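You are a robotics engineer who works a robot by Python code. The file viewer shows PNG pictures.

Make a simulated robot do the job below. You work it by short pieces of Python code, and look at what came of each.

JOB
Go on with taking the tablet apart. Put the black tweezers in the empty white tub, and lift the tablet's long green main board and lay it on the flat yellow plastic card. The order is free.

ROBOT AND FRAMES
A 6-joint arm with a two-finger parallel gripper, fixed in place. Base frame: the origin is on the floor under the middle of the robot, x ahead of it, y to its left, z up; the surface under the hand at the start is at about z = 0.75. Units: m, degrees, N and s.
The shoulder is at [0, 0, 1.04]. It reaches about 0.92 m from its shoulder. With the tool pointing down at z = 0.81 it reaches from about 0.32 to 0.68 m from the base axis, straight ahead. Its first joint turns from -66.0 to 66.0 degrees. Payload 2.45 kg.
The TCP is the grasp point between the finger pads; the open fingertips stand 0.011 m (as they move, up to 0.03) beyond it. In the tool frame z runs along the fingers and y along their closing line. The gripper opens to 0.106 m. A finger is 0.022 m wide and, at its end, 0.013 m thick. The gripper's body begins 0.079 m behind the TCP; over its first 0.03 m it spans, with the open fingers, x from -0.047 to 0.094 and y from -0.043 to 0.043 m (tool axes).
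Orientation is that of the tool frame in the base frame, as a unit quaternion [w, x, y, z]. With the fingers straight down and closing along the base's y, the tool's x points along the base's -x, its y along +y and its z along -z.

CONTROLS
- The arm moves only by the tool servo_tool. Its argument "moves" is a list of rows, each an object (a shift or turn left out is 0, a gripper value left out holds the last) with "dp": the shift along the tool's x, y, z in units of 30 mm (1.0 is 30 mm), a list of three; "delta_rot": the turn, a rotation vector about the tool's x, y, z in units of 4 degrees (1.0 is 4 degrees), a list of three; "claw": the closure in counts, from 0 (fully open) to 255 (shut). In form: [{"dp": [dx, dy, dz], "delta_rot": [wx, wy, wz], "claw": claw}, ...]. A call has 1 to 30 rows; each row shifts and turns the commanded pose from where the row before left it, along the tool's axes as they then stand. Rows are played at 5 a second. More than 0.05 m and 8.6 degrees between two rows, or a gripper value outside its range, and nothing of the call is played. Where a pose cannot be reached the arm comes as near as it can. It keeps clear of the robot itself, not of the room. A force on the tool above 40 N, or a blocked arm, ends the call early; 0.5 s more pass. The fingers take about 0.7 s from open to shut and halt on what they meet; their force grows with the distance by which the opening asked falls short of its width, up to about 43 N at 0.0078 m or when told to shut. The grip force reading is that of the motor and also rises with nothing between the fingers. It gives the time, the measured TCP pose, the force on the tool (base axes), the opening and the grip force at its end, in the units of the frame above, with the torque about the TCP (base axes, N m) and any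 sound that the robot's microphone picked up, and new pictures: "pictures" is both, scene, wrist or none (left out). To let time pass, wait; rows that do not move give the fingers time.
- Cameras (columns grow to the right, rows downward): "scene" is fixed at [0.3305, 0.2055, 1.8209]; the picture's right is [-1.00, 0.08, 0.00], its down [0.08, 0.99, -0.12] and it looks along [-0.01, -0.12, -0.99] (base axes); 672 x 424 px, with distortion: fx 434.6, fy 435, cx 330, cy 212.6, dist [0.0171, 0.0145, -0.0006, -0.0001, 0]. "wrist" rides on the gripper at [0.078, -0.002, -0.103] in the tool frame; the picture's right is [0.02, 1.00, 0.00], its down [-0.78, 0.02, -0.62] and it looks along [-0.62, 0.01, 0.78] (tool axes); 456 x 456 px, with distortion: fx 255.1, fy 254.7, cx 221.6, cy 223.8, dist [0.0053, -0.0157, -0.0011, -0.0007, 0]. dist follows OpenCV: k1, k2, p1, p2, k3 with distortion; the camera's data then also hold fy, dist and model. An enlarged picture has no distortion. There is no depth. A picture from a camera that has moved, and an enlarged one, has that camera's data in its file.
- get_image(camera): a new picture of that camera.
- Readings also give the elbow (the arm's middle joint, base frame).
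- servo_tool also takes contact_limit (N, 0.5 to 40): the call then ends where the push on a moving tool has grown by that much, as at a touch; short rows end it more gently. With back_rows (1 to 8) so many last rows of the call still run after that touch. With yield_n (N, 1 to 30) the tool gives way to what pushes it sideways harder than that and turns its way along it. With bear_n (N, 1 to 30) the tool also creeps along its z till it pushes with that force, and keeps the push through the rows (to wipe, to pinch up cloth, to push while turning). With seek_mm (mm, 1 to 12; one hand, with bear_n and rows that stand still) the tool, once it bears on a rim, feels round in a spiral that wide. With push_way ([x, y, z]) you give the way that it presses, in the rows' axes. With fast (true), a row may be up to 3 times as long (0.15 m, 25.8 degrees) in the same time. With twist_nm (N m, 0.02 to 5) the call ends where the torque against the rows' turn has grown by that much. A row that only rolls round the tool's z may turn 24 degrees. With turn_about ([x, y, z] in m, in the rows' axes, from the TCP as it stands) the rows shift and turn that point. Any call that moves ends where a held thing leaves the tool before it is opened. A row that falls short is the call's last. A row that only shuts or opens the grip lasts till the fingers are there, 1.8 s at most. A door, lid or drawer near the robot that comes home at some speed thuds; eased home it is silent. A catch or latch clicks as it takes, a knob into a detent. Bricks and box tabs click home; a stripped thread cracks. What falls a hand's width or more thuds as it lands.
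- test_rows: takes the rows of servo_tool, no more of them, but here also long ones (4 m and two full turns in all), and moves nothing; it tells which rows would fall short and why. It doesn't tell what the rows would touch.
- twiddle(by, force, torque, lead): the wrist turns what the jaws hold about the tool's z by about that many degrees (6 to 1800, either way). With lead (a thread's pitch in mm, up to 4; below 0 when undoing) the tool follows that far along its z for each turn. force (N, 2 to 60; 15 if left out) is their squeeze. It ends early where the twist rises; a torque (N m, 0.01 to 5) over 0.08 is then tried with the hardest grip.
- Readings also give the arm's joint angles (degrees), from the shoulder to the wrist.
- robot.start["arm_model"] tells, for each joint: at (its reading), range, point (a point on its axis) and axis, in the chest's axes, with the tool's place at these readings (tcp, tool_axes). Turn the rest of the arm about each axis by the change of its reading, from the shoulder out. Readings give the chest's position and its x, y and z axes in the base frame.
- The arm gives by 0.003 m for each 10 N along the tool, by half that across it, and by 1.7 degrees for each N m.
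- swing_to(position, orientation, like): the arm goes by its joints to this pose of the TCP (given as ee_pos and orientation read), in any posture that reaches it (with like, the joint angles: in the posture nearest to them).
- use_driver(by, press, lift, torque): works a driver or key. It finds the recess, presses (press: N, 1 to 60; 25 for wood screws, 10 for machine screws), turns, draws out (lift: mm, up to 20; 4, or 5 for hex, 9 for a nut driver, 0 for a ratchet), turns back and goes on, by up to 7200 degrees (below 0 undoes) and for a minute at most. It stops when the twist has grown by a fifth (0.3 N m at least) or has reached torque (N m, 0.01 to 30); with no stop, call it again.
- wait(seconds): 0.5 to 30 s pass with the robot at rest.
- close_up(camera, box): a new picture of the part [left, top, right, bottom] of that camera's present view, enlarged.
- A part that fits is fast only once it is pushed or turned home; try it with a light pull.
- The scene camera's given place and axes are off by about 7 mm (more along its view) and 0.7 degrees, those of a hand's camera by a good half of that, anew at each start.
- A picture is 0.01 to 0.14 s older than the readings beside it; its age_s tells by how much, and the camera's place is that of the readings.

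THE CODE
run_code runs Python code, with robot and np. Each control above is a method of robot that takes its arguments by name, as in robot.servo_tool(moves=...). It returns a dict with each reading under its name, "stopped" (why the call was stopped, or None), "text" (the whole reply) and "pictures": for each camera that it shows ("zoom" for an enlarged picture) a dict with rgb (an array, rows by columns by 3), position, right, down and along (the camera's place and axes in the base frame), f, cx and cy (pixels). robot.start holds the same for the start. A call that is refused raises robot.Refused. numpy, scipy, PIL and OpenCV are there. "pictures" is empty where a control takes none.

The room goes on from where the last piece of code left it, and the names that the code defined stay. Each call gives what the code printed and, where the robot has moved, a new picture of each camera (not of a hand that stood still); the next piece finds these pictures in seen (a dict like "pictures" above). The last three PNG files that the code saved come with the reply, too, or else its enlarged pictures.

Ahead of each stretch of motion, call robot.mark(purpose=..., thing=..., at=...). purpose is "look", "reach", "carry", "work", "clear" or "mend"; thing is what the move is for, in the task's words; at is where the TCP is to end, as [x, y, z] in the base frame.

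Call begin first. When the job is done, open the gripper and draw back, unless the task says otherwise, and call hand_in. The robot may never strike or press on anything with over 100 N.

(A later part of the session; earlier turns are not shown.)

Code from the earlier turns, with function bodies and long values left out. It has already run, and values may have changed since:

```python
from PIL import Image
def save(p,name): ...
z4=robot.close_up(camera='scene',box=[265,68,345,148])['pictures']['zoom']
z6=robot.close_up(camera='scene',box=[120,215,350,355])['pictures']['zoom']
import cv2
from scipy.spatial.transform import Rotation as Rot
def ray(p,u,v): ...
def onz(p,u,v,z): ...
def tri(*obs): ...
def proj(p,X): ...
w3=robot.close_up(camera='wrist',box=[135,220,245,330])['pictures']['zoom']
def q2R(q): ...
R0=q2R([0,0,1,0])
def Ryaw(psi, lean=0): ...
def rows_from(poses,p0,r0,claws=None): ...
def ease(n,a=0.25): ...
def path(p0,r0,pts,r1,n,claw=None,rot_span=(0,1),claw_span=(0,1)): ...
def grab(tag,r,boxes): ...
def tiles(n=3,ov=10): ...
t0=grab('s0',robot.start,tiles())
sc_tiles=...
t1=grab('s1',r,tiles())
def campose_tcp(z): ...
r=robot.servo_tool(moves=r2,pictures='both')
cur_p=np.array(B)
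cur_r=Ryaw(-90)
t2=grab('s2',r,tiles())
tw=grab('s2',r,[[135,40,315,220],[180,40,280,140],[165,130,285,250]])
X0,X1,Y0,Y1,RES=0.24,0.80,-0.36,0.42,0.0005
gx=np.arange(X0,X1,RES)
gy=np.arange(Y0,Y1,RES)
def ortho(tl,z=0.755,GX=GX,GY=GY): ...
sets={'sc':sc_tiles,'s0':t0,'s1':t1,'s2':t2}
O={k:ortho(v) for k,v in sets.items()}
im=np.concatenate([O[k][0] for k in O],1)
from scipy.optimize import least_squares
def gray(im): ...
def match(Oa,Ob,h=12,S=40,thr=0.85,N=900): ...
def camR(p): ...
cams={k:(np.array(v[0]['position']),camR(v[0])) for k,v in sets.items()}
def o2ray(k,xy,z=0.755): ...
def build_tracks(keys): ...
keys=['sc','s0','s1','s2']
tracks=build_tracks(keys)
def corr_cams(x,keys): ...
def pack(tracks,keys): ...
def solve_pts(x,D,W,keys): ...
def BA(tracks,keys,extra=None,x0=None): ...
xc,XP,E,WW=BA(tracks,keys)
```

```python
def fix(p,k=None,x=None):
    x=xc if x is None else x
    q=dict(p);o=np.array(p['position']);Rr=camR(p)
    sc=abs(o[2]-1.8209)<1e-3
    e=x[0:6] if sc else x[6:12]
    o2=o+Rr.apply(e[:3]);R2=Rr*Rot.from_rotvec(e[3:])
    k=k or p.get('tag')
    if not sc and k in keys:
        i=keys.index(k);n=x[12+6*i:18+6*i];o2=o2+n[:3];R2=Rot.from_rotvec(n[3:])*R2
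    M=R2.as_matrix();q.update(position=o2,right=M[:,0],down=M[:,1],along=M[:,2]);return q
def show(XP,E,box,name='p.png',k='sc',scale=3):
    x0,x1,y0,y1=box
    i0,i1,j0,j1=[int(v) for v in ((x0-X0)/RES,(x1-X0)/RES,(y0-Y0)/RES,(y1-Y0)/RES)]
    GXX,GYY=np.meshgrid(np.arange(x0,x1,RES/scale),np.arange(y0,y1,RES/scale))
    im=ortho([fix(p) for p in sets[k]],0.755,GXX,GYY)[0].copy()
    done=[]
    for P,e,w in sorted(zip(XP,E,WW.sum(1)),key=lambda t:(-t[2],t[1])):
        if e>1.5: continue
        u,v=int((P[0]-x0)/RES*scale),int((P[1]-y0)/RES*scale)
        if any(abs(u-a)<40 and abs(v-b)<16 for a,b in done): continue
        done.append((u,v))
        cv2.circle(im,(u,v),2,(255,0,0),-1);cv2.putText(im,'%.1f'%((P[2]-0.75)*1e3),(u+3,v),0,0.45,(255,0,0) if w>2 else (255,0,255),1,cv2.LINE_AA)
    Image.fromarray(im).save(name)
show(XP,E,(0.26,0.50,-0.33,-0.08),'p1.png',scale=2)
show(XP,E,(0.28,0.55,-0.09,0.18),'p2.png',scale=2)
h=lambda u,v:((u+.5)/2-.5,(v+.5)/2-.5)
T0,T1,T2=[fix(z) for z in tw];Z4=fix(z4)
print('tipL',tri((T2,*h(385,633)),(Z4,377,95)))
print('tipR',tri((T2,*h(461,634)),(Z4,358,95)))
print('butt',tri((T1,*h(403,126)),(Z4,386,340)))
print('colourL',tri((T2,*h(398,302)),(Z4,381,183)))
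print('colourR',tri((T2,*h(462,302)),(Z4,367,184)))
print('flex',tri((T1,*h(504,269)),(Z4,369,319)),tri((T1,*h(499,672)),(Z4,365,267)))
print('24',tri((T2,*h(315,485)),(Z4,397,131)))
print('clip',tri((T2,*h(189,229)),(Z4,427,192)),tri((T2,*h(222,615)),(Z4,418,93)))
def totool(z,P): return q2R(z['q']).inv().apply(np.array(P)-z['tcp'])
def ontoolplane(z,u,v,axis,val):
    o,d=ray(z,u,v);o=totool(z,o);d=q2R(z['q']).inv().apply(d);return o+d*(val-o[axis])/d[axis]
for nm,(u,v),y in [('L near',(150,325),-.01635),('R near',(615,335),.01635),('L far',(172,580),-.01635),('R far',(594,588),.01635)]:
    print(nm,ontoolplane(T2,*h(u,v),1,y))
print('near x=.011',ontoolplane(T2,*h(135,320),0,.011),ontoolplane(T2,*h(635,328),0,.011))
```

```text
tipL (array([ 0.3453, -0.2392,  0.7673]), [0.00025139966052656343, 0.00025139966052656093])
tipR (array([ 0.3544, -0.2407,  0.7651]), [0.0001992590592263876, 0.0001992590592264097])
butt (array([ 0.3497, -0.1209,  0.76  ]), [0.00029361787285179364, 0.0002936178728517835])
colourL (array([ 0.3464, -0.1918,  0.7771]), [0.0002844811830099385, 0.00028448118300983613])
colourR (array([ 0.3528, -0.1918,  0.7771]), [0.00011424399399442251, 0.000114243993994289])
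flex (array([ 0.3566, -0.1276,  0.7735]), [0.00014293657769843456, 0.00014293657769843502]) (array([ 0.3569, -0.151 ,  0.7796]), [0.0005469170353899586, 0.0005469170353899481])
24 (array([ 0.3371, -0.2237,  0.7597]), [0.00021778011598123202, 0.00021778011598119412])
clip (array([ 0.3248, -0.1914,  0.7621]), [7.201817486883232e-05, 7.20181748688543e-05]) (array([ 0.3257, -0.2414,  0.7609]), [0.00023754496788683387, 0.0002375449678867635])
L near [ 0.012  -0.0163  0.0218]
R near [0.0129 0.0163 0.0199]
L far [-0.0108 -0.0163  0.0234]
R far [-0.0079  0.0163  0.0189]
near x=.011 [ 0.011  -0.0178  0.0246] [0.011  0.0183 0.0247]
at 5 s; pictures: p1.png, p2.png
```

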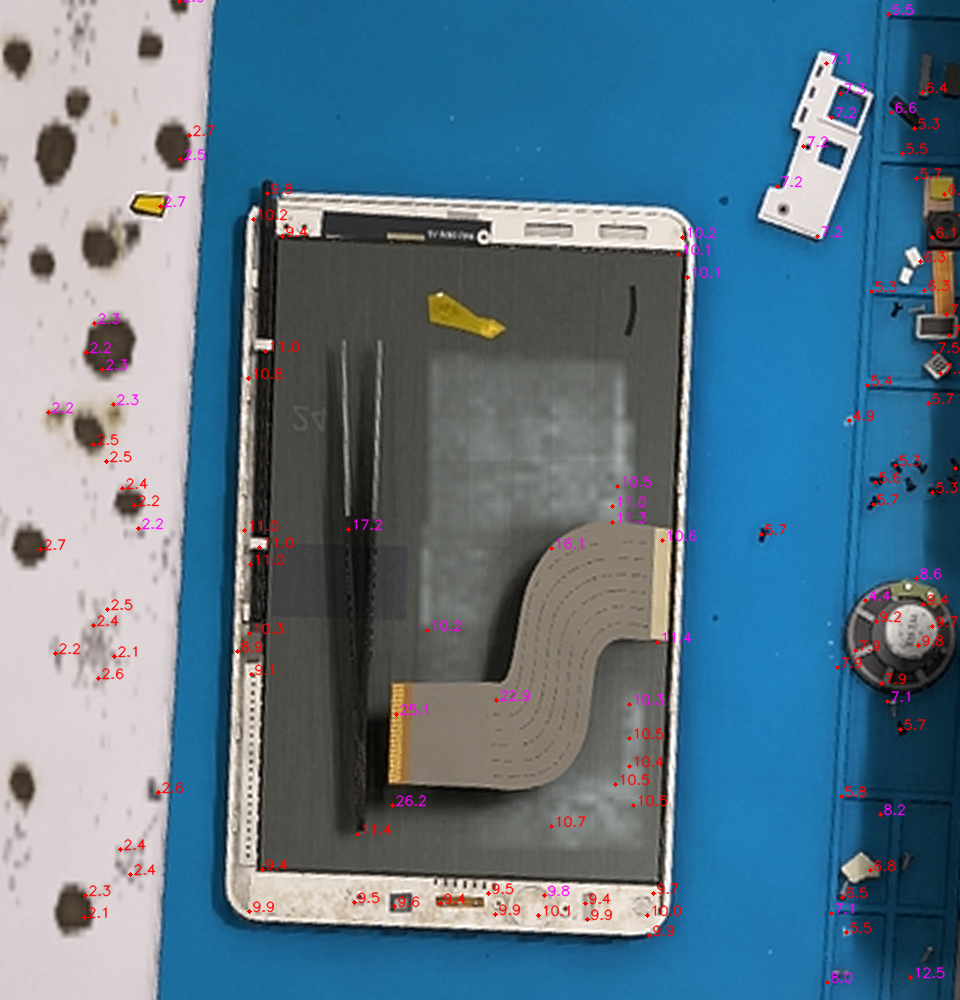

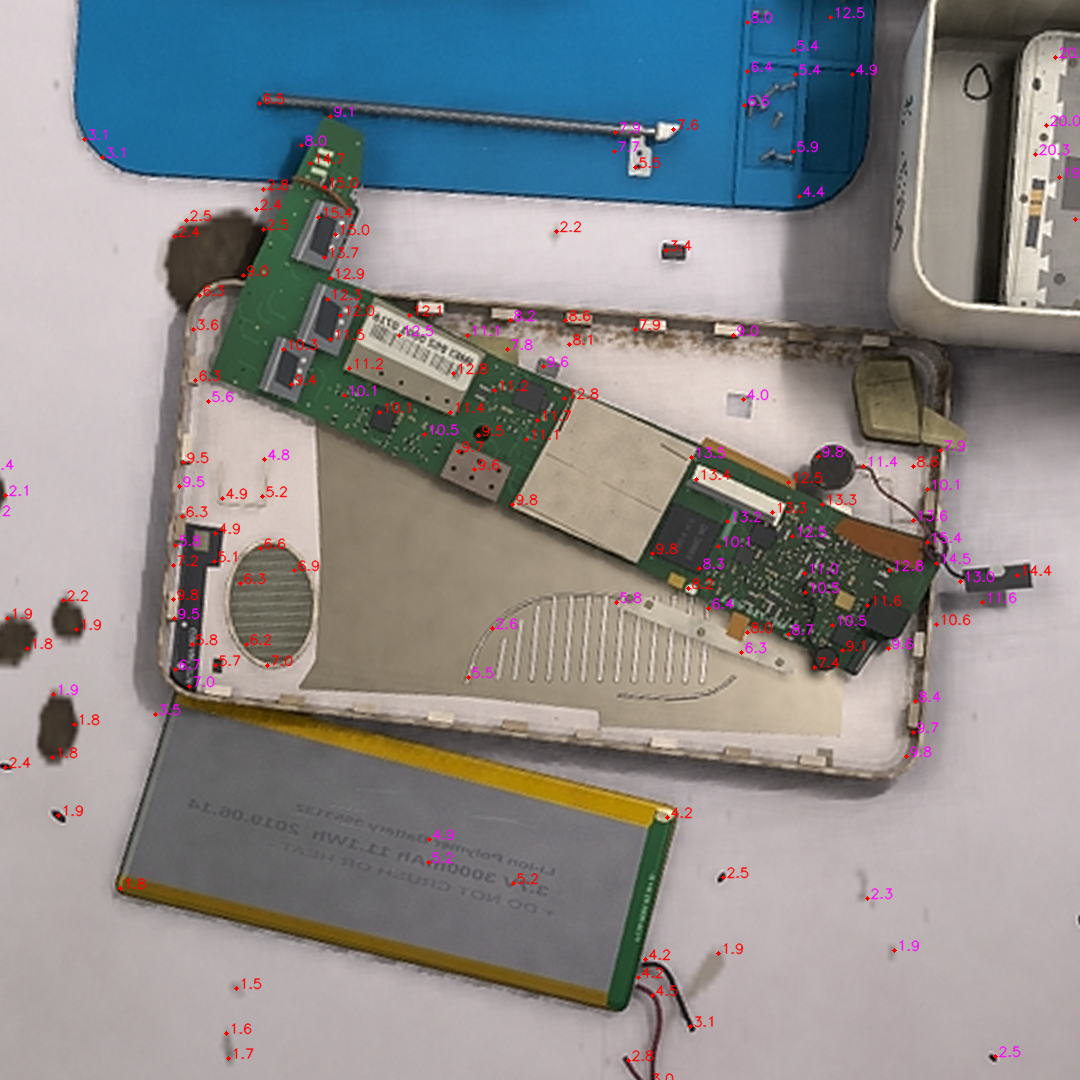

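```python
fL,fR=grab('s2',r,[[100,160,210,270],[220,160,330,270]])
def big(z,s=2): return np.array(Image.fromarray(np.asarray(z['rgb']).astype('uint8')).resize((z['rgb'].shape[1]*s,z['rgb'].shape[0]*s),Image.LANCZOS))
Image.fromarray(np.concatenate([big(fL),big(fR)],1)).save('f1.png')
Image.fromarray(np.concatenate([big(t0[3]),big(t0[5])],1)).save('f0.png')
print(t0[3]['box'],t0[5]['box'],t0[3]['rgb'].shape)
```

```text
[0, 142, 162, 314] [294, 142, 456, 314] (456, 456, 3)
at 5 s; pictures: f1.png, f0.png
```

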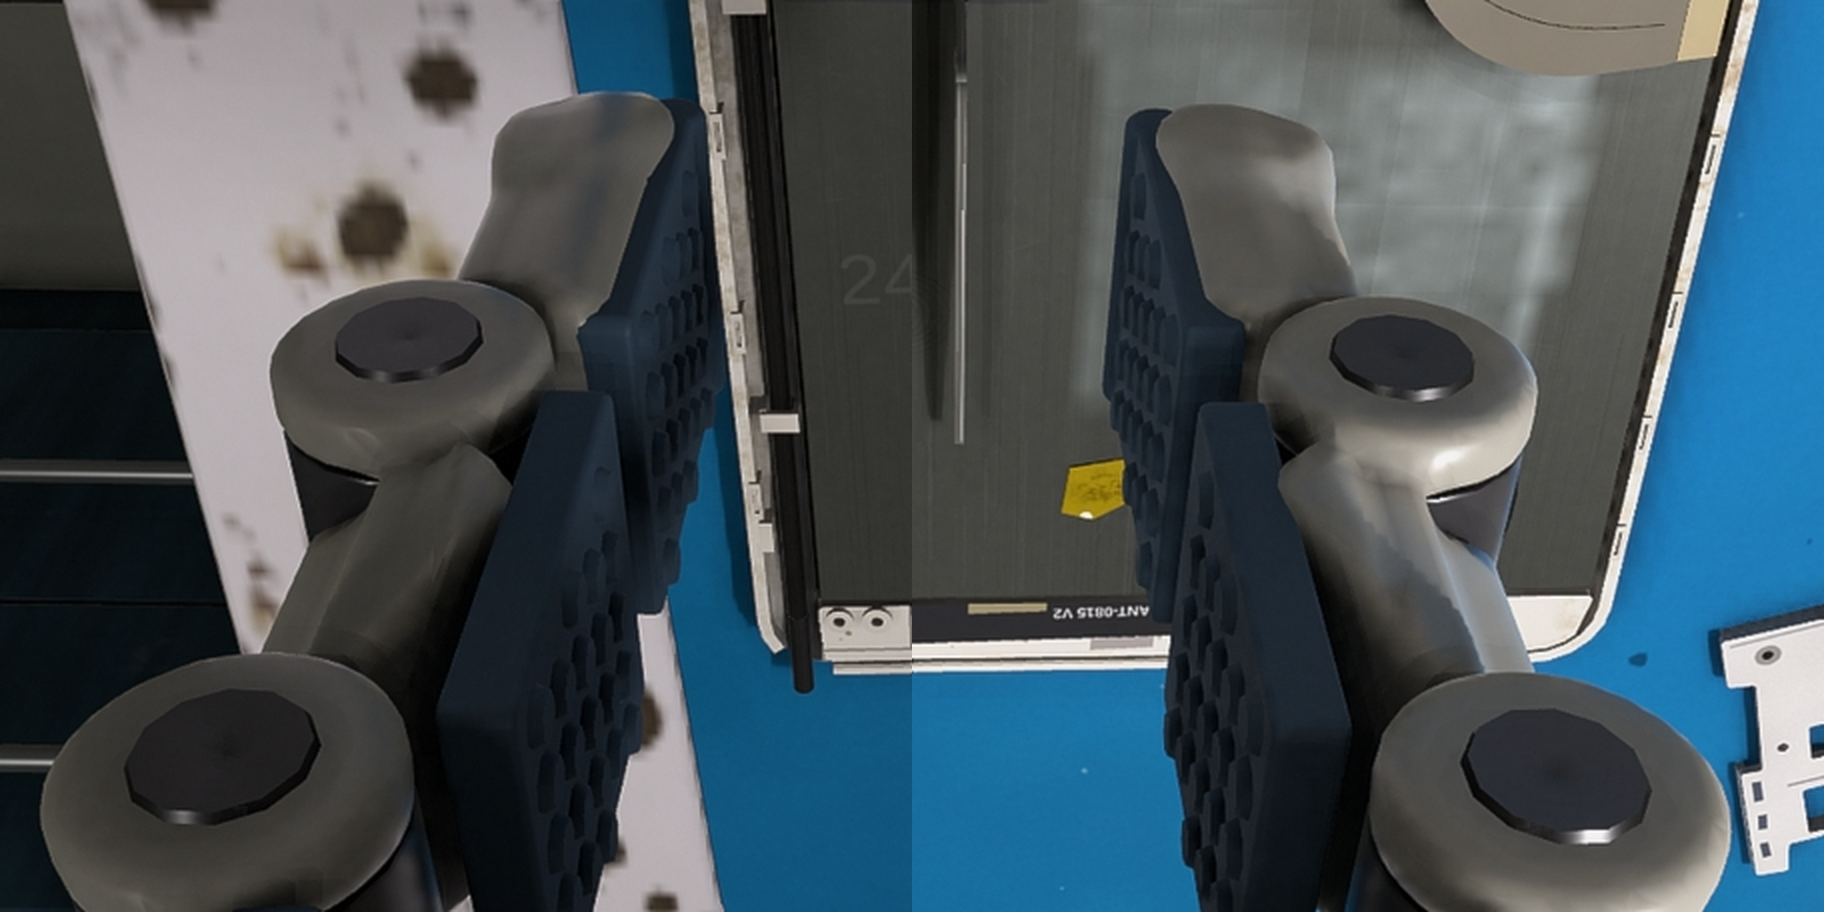

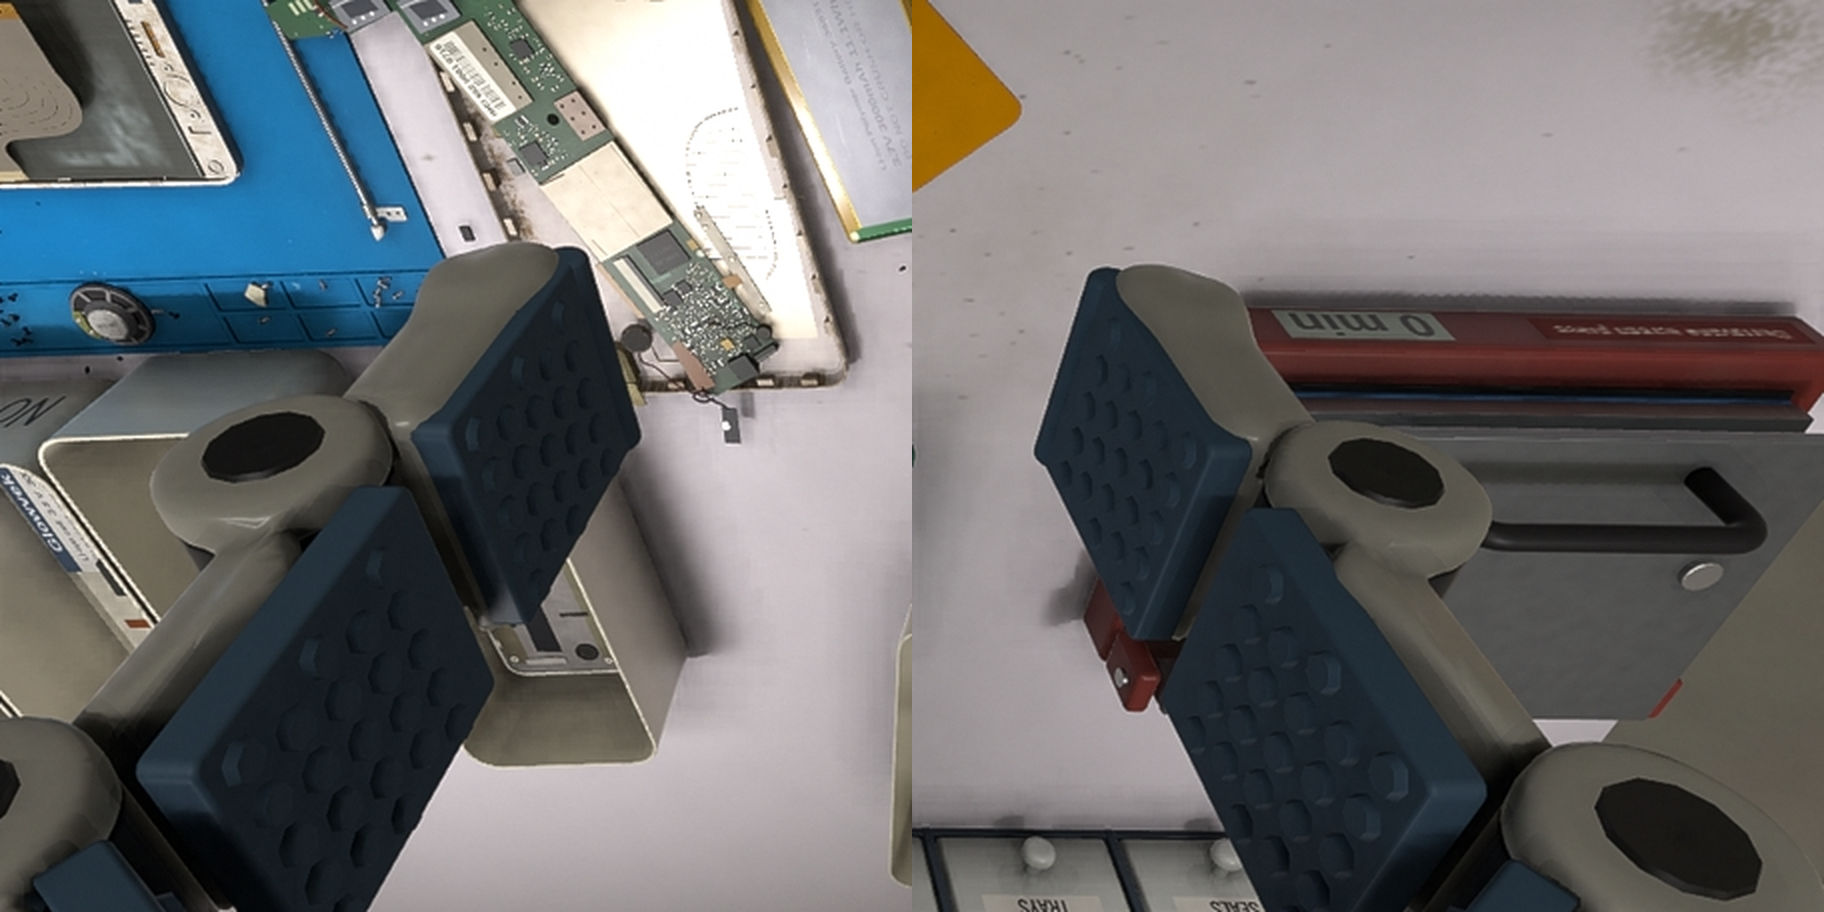

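```python
def tray(z,u,v):
    o,d=ray(fix(z,k='none'),*h(u,v))
    # use nominal mount: tool rotation recovered from the camera's own pose
    Rt=camR(z)*Rm.inv();pt=np.array(z['position'])-Rt.apply(pm)
    return Rt.inv().apply(o-pt),Rt.inv().apply(d)
w0=robot.start['pictures']['wrist']
Rm=R0.inv()*camR(w0);pm=R0.inv().apply(w0['position']-np.array(robot.start['ee_pos']))
print(pm, totool(tw[0],tw[0]['position']), totool(t1[0],t1[0]['position']))
pm=totool(tw[0],tw[0]['position']);Rm=q2R(tw[0]['q']).inv()*camR(tw[0])
def sym(zl,a,zr,b):
    ol,dl=tray(zl,*a);orr,dr=tray(zr,*b);return ol,dl,orr,dr
def pairpt(zl,a,zr,b,half):
    ol,dl,orr,dr=sym(zl,a,zr,b)
    # find t so separation in y = 2*half with the same depth
    tl=1/ (dl@ax);tr=1/(dr@ax)
    s=2*half/((dr*tr)[1]-(dl*tl)[1]);return ol+dl*tl*s,orr+dr*tr*s
ax=np.array([-0.62,0,0.78])
print('open near tip',pairpt(t0[3],(585,252),t0[5],(1092-912,271),.053))
print('open far tip',pairpt(t0[3],(640,437),t0[5],(1035-912,453),.053))
print('33 near tip',pairpt(fL,(701,108),fR,(1127-912,118),.01635))
print('33 far tip',pairpt(fL,(725,380),fR,(1103-912,390),.01635))
for c in np.arange(0.008,0.018,0.002):
    print(c,pairpt(t0[3],(263,444),t0[5],(1386-912,470),.053+c),pairpt(fL,(408,336),fR,(1403-912,353),.01635+c))
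```

```text
[ 0.0782 -0.0022 -0.1034] [ 0.0778 -0.0022 -0.1034] [ 0.0786 -0.002  -0.1013]
open near tip (array([ 0.0116, -0.0526,  0.0038]), array([0.0117, 0.0534, 0.0039]))
open far tip (array([-0.01  , -0.0527,  0.0038]), array([-0.0101,  0.0533,  0.0037]))
33 near tip (array([ 0.0126, -0.0161,  0.0206]), array([0.0125, 0.0166, 0.0205]))
33 far tip (array([-0.0092, -0.016 ,  0.0215]), array([-0.0093,  0.0167,  0.0214]))
0.008 (array([ 0.0172, -0.0606, -0.0312]), array([ 0.0171,  0.0614, -0.0313])) (array([ 0.0232, -0.0238, -0.0227]), array([ 0.0232,  0.0249, -0.0227]))
0.01 (array([ 0.0152, -0.0627, -0.0289]), array([ 0.0152,  0.0633, -0.0289])) (array([ 0.0189, -0.0259, -0.0161]), array([ 0.0189,  0.0268, -0.0161]))
0.012 (array([ 0.0133, -0.0647, -0.0265]), array([ 0.0132,  0.0653, -0.0266])) (array([ 0.0145, -0.028 , -0.0095]), array([ 0.0145,  0.0287, -0.0095]))
0.014 (array([ 0.0114, -0.0668, -0.0242]), array([ 0.0113,  0.0672, -0.0242])) (array([ 0.0102, -0.0301, -0.0029]), array([ 0.0102,  0.0306, -0.0029]))
0.016 (array([ 0.0095, -0.0688, -0.0218]), array([ 0.0094,  0.0692, -0.0219])) (array([ 0.0059, -0.0322,  0.0036]), array([0.0059, 0.0325, 0.0037]))
at 5 s; pictures: none, as the robot has not moved
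```

```python
C=[0.3498,-0.176,0.795]
rows=path(cur_p,cur_r,[[0.349,-0.177,0.82],C],Ryaw(-90),6,claw=(175,209),claw_span=(0,0.5))
robot.mark(purpose='reach',thing='black tweezers',at=[0.3498,-0.176,0.79])
r=robot.servo_tool(moves=rows,pictures='both')
print(r['text'])
cur_p=np.array(C)
g=grab('s3',r,[[150,110,290,250]])[0]
Image.fromarray(big(g)).save('g.png')
t3=grab('s3',r,tiles())
```

```text
rows 6 max step 0.011271093164184022 max turn 0.0
time: 6.3
ee_pos: [0.3501, -0.1774, 0.7942]
orientation: [0.0, 0.707, 0.707, 0.0]
wrist_force: [-0.7, 0.9, -0.3]
ft_torque: [0.0, -0.01, 0.01]
finger_gap: 0.0191
gripper_force: 0.0
joint angles: [26.9, 37.2, 0.0, 158.7, 0.0, 90.0, 63.1]
elbow: [0.1676, -0.0852, 1.29]
joints allow a turn about the tool's z of: [110.0, -230.0]
chest position: [0.0004, -0.0001, 1.0395]
chest axes: [[1.0, 0.0, 0.0], [0.0, 1.0, 0.0], [0.0, 0.0, 1.0]]
at 6 s; pictures: scene, wrist, g.png
```

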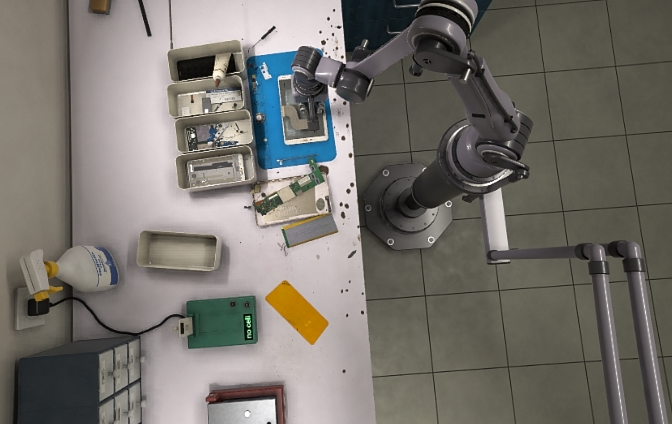

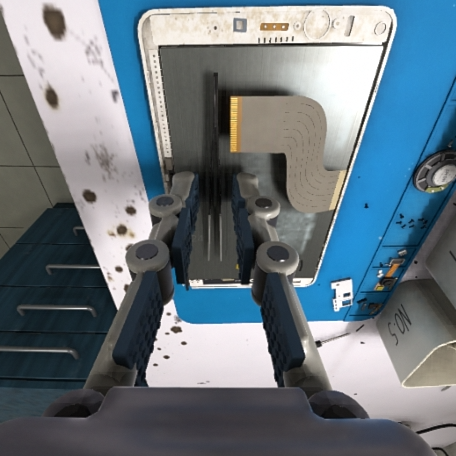

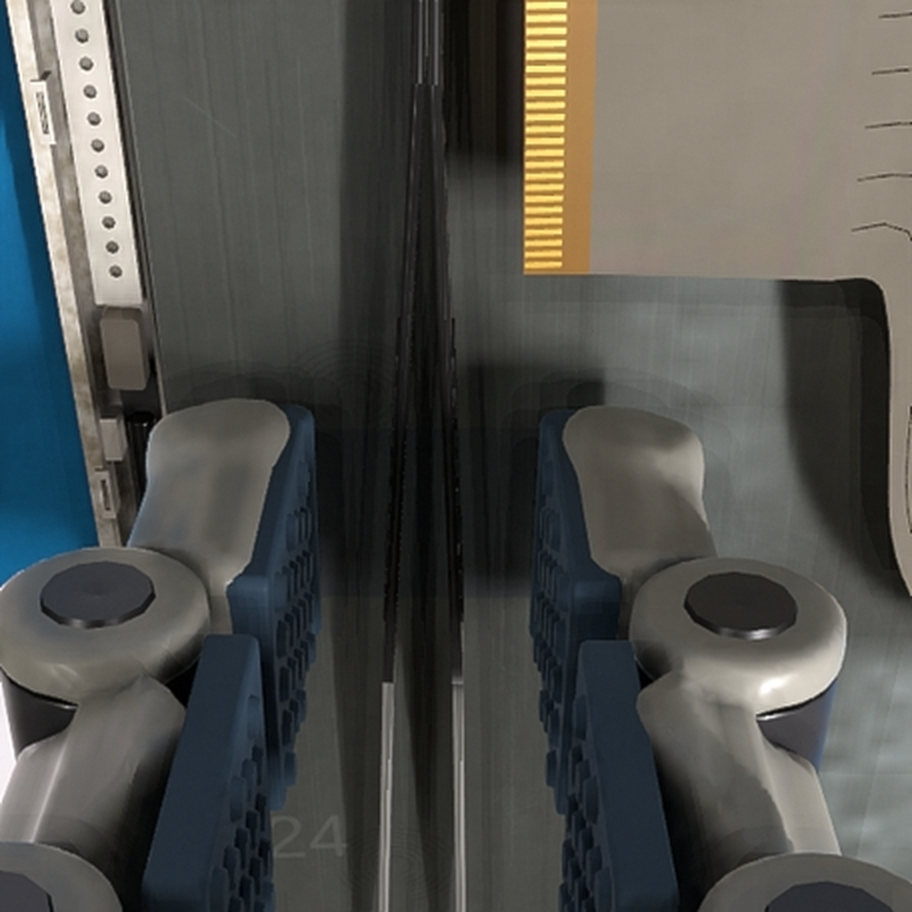

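```python
rows=[{'dp':[0,0,0.0012/0.03]} for _ in range(11)]
r=robot.servo_tool(moves=rows,contact_limit=2.0,pictures='wrist')
print(r['text'])
g=grab('s4',r,[[150,110,290,250]])[0]
Image.fromarray(big(g)).save('g.png')
```

```text
time: 8.5
ee_pos: [0.3494, -0.1769, 0.786]
orientation: [0.0, 0.708, 0.707, 0.0]
wrist_force: [0.2, 0.5, 0.3]
ft_torque: [0.04, 0.02, 0.01]
finger_gap: 0.0191
gripper_force: 0.1
joint angles: [26.8, 38.5, 0.0, 160.3, 0.0, 90.0, 63.2]
elbow: [0.1731, -0.0881, 1.2841]
joints allow a turn about the tool's z of: [110.0, -230.0]
chest position: [0.0004, -0.0001, 1.0395]
chest axes: [[1.0, 0.0, 0.0], [0.0, 1.0, 0.0], [0.0, 0.0, 1.0]]
stopped in row 9: the force on the tool changed by as much as was asked; the commanded pose now lies on the row's line, as far along as the tool got
at 9 s; pictures: scene, wrist, g.png
```

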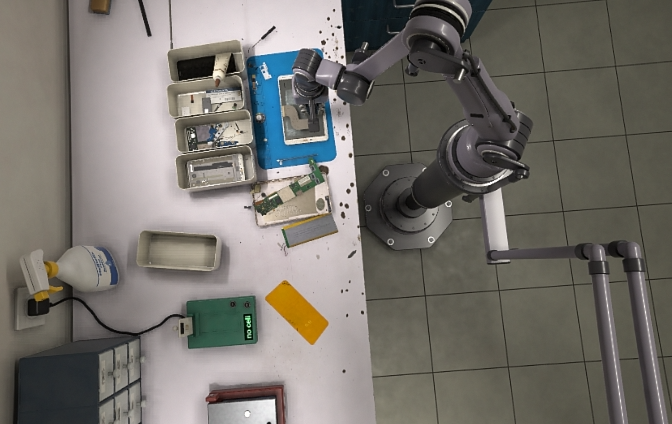

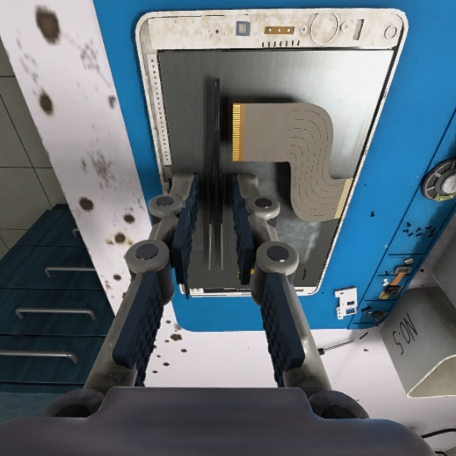

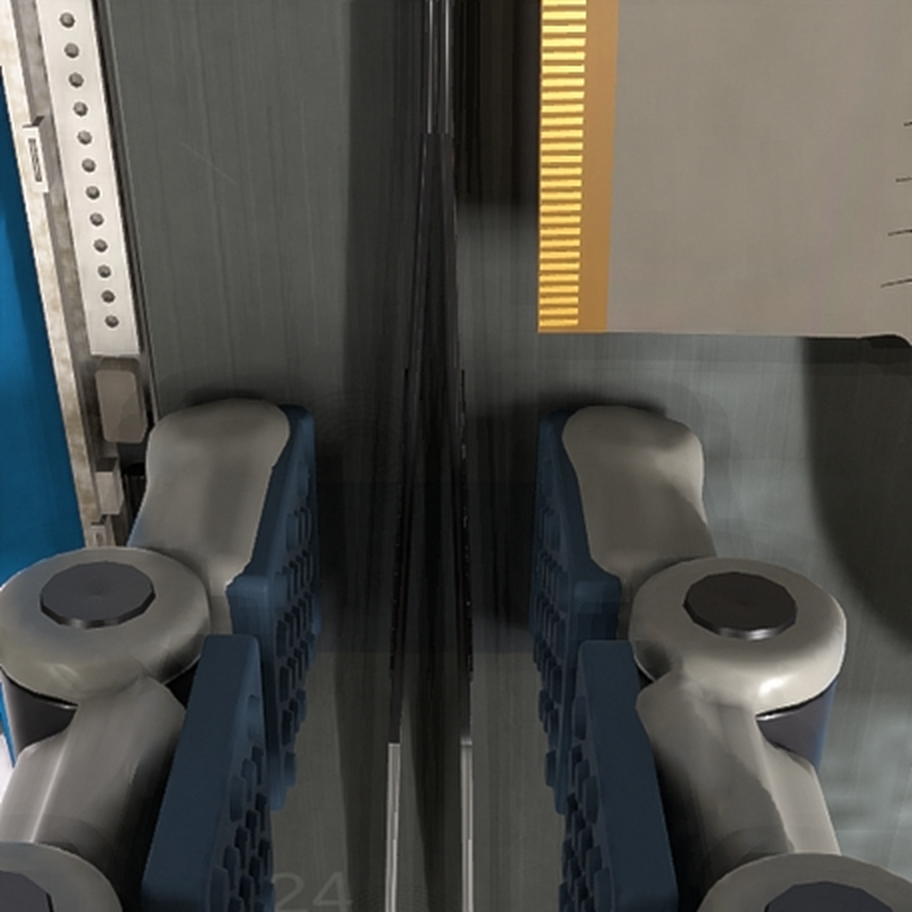

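```python
rows=[{'dp':[0,0,-0.0012/0.03],'claw':225},{'claw':255},{},{}]
r=robot.servo_tool(moves=rows,pictures='wrist')
print(r['text'])
g=grab('s5',r,[[130,60,320,280]])[0]
Image.fromarray(big(g)).save('g.png')
# tub, with corrected cameras
GXX,GYY=np.meshgrid(np.arange(.55,.83,.0004),np.arange(.05,.25,.0004))
ztub=robot.close_up(camera='scene',box=[125,218,235,288])['pictures']['zoom']
Image.fromarray(big(ztub)).save('tub.png')
Image.fromarray(big(w3)).save('tub2.png')
for a,b in [((277,68),(125,177)),((272,165),(282,191)),((51,152),(250,378)),((60,55),(119,368))]:
    print(tri((fix(z6),*a),(fix(w3,'s0'),*b)))
```

```text
time: 9.6
ee_pos: [0.3491, -0.1775, 0.7886]
orientation: [0.0, 0.708, 0.707, 0.0]
wrist_force: [0.0, 0.3, 0.1]
mean force: [0.12, -0.06, 0.17]
ft_torque: [-0.03, 0.02, -0.03]
finger_gap: 0.0029
gripper_force: 43.1
joint angles: [26.8, 38.2, 0.0, 159.9, 0.0, 90.0, 63.3]
elbow: [0.1731, -0.0872, 1.2876]
joints allow a turn about the tool's z of: [110.0, -230.0]
chest position: [0.0004, -0.0001, 1.0395]
chest axes: [[1.0, 0.0, 0.0], [0.0, 1.0, 0.0], [0.0, 0.0, 1.0]]
(array([0.5969, 0.1246, 0.8116]), [0.000740999867166053, 0.0007409998671660477])
(array([0.6043, 0.2027, 0.8127]), [0.001049759525504825, 0.001049759525504865])
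(array([0.7803, 0.179 , 0.8077]), [0.0007506813918655714, 0.0007506813918656095])
(array([0.7708, 0.1008, 0.8081]), [0.0008813016304194273, 0.0008813016304194454])
at 10 s; pictures: scene, wrist, g.png, tub.png, tub2.png
```

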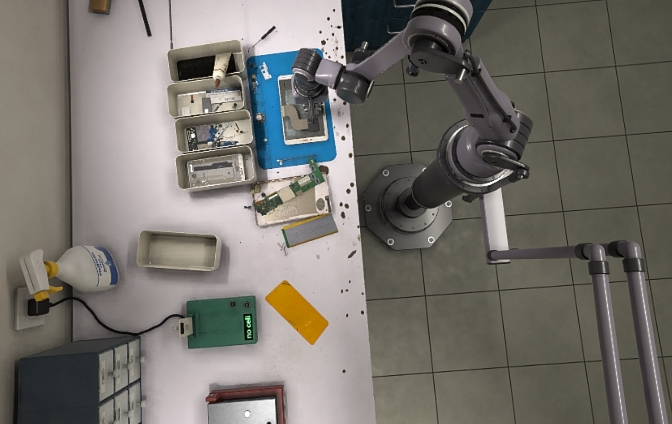

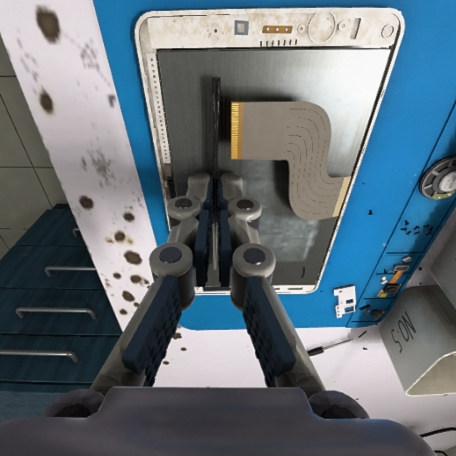

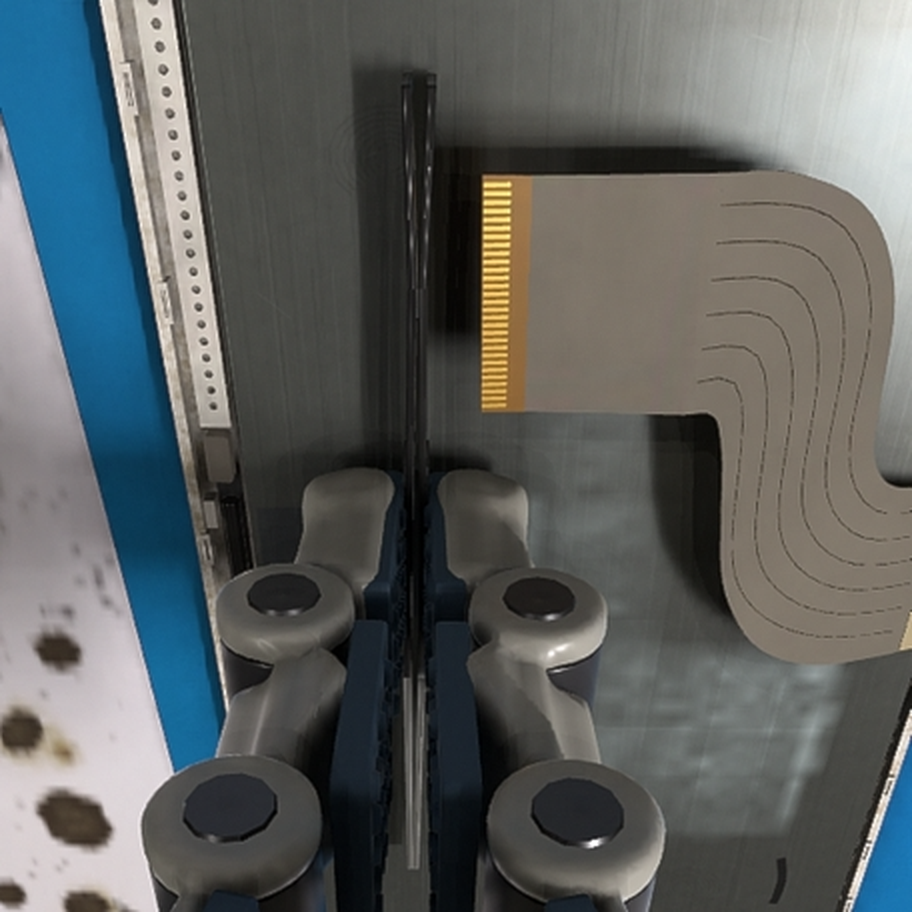

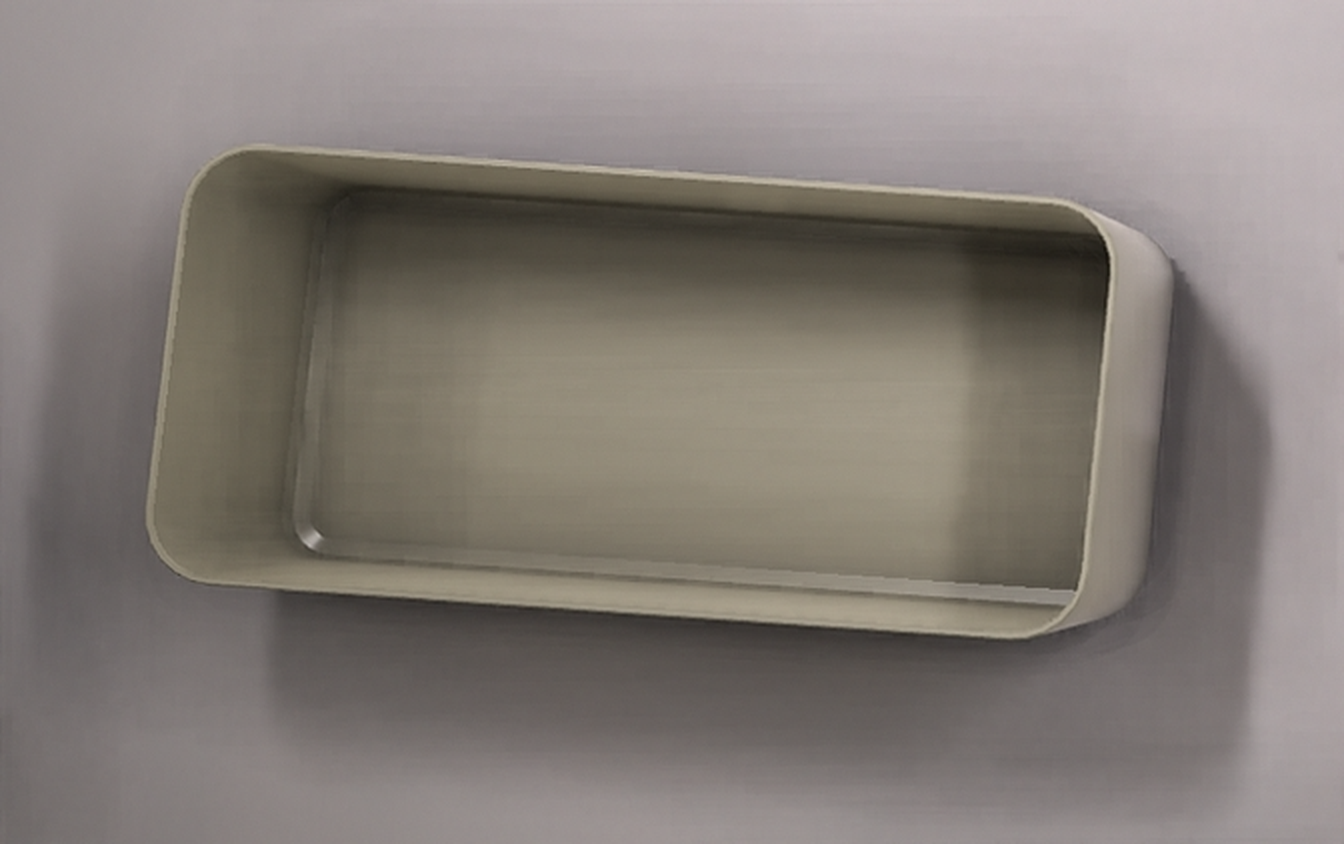

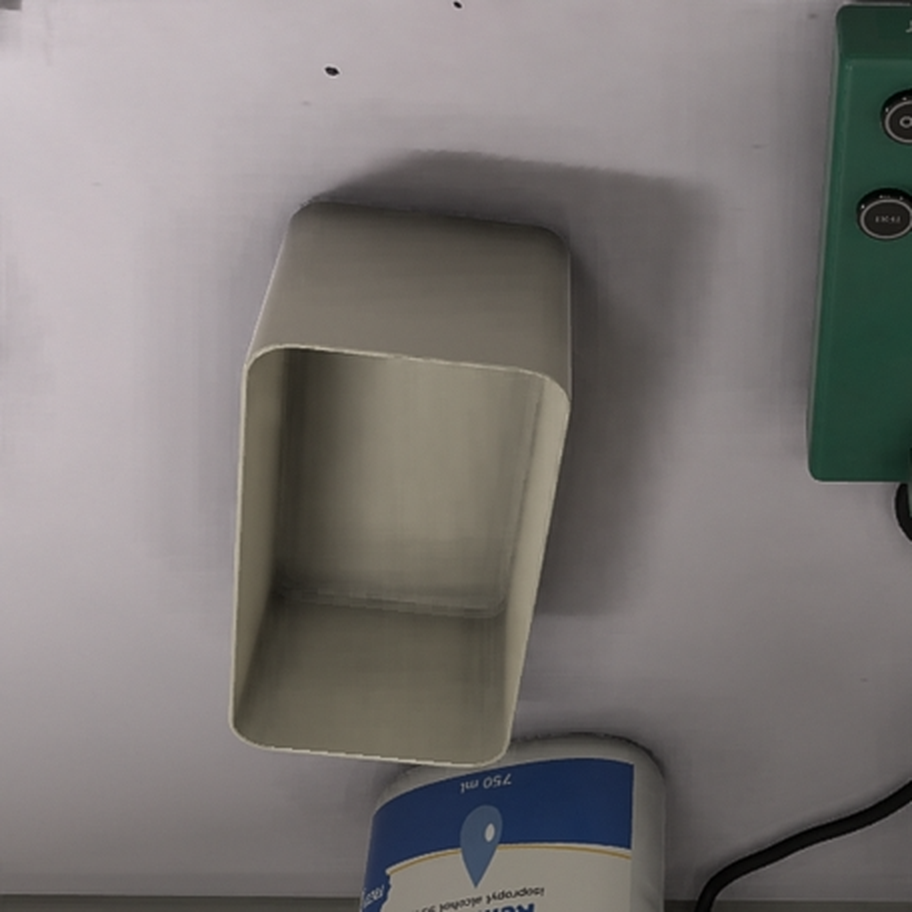

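```python
ZT=fix(ztub)
edge=[onz(ZT,*h(*a),0.811) for a in [(260,148),(1060,201),(200,582),(1025,636),(182,220),(149,510),(1109,265),(1080,580)]]
for e in edge: print(e)
ang=np.degrees(np.arctan2(*((edge[0]-edge[1])+(edge[2]-edge[3]))[[1,0]]));ua=np.array([np.cos(np.radians(ang)),np.sin(np.radians(ang)),0]);va=np.array([-ua[1],ua[0],0])
cu=np.mean([e@ua for e in edge[4:]]);cv=np.mean([e@va for e in edge[:4]]);tubc=ua*cu+va*cv
print(ang,tubc,[round(e@ua-cu,4) for e in edge[4:]],[round(e@va-cv,4) for e in edge[:4]])
cur_p=np.array([0.3496,-0.1765,0.788]);cur_r=Ryaw(-90)
D=tubc-0.012*ua;D[2]=0.865
def spline_path(p0,r0,pts,r1,n,**k): return path(p0,r0,pts,r1,n,**k)
rows=path(cur_p,cur_r,[[0.3496,-0.1765,0.815],[0.362,-0.163,0.858],[0.42,-0.10,0.892],[0.58,0.07,0.895],D],Ryaw(ang),20,rot_span=(0.08,0.95))
down=[{'dp':[0,0,0.042/0.03]}]*2
t=robot.test_rows(moves=rows+down)['text'];print(t)
if 'every row is in reach' in t:
    robot.mark(purpose='carry',thing='black tweezers',at=[float(D[0]),float(D[1]),0.783])
    r=robot.servo_tool(moves=rows,pictures='both');print(r['text'])
    cur_p=D.copy();cur_r=Ryaw(ang)
    g=grab('s6',r,[[110,40,330,280]])[0]
    Image.fromarray(big(g)).save('g.png')
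```

```text
[0.758  0.0994 0.811 ]
[0.6037 0.1213 0.811 ]
[0.7718 0.182  0.811 ]
[0.6141 0.2042 0.811 ]
[0.7734 0.1122 0.811 ]
[0.7812 0.1675 0.811 ]
[0.5948 0.1344 0.811 ]
[0.6031 0.1943 0.811 ]
-8.03575464234521 [0.6881 0.1515 0.    ] [np.float64(0.09), np.float64(0.09), np.float64(-0.0899), np.float64(-0.0901)] [np.float64(-0.0419), np.float64(-0.0417), np.float64(0.0419), np.float64(0.0417)]
rows 20 max step 0.0352252517993827 max turn 5.756487120877094
every row is in reach
time: 13.9
ee_pos: [0.6745, 0.1542, 0.8642]
orientation: [0.002, 0.069, 0.998, 0.001]
wrist_force: [0.1, 0.5, -0.1]
ft_torque: [0.03, -0.03, -0.03]
finger_gap: 0.0029
gripper_force: 42.6
joint angles: [-12.7, 77.4, 0.0, 93.3, 0.1, 89.9, 20.7]
elbow: [0.2965, 0.0652, 1.1081]
joints allow a turn about the tool's z of: [150.0, -190.0]
chest position: [0.0004, -0.0001, 1.0395]
chest axes: [[1.0, 0.0, 0.0], [0.0, 1.0, 0.0], [0.0, 0.0, 1.0]]
at 14 s; pictures: scene, wrist, g.png
```

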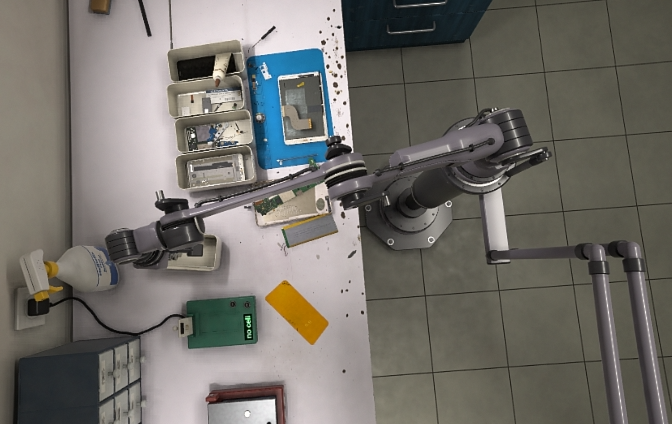

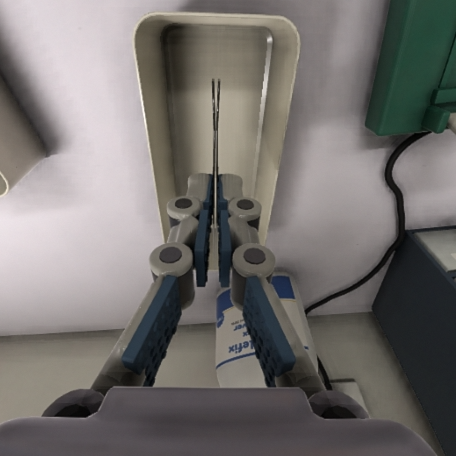

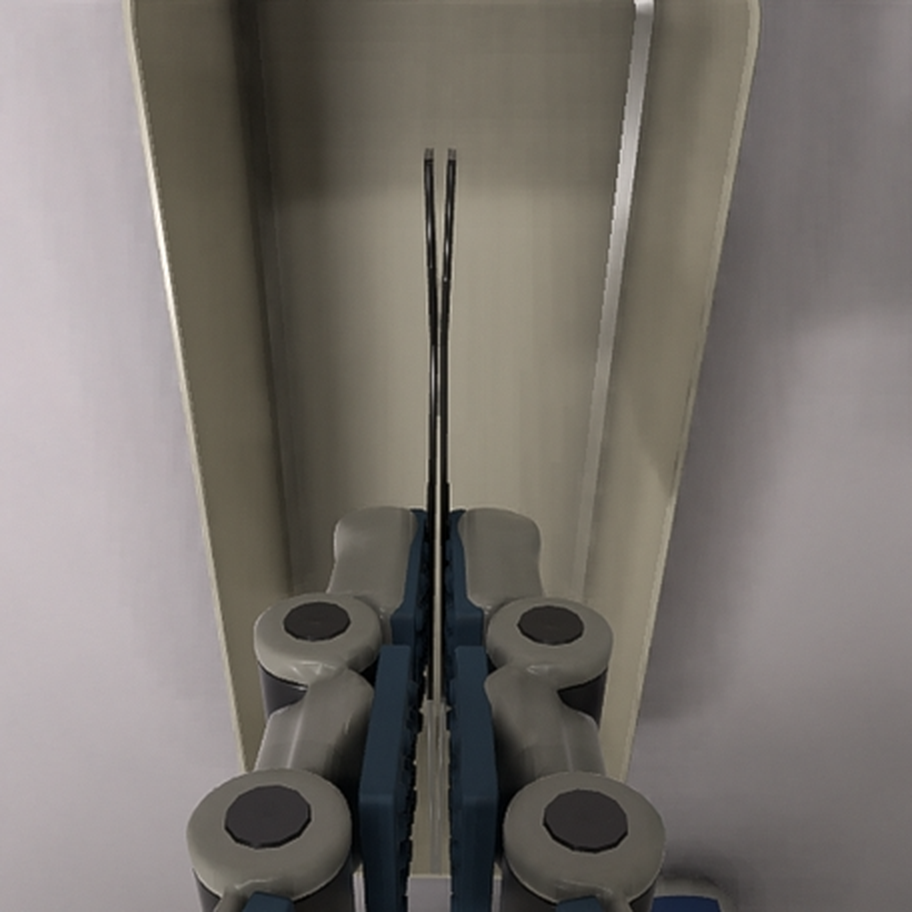

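```python
Wf=fix(r['pictures']['wrist'])
for a in [(215,13),(135,50),(299,50),(160,240),(271,240),(215,268)]:
    P=onz(Wf,*a,0.811)-tubc;print(a,round(P@ua,4),round(P@va,4))
E1=D.copy();E1[2]=0.791
rows=path(cur_p,cur_r,[E1],cur_r,6)
r=robot.servo_tool(moves=rows);print(r['text'])
if r['stopped'] is None:
    r=robot.servo_tool(moves=[{'dp':[0,0,0.0015/0.03]} for _ in range(9)],contact_limit=2.0,pictures='wrist');print(r['text'])
g=grab('s7',r,[[110,40,330,280]])[0]
Image.fromarray(big(g)).save('g.png')
```

```text
(215, 13) -0.0934 -0.0015
(135, 50) -0.0778 -0.042
(299, 50) -0.0798 0.0415
(160, 240) 0.0521 -0.0457
(271, 240) 0.0504 0.0459
(215, 268) 0.0855 -0.0001
rows 6 max step 0.015071719757191127 max turn 0.0
time: 15.5
ee_pos: [0.6753, 0.1543, 0.7924]
orientation: [0.002, 0.07, 0.998, 0.002]
wrist_force: [0.4, -0.4, 0.4]
ft_torque: [-0.02, -0.02, 0.01]
finger_gap: 0.0029
gripper_force: 43.7
joint angles: [-12.8, 83.7, 0.0, 101.3, 0.1, 89.8, 20.8]
elbow: [0.3035, 0.0678, 1.0751]
joints allow a turn about the tool's z of: [150.0, -190.0]
chest position: [0.0004, -0.0001, 1.0395]
chest axes: [[1.0, 0.0, 0.0], [0.0, 1.0, 0.0], [0.0, 0.0, 1.0]]
time: 17.7
ee_pos: [0.6736, 0.1539, 0.7816]
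orientation: [0.002, 0.07, 0.998, 0.002]
wrist_force: [-0.9, -0.7, -0.2]
ft_torque: [-0.01, -0.01, 0.04]
finger_gap: 0.0029
gripper_force: 43.2
joint angles: [-12.8, 83.9, 0.0, 103.0, 0.1, 89.8, 20.8]
elbow: [0.3025, 0.067, 1.0728]
joints allow a turn about the tool's z of: [150.0, -190.0]
chest position: [0.0004, -0.0001, 1.0395]
chest axes: [[1.0, 0.0, 0.0], [0.0, 1.0, 0.0], [0.0, 0.0, 1.0]]
stopped in row 8: the force on the tool changed by as much as was asked; the commanded pose now lies on the row's line, as far along as the tool got
at 18 s; pictures: scene, wrist, g.png
```

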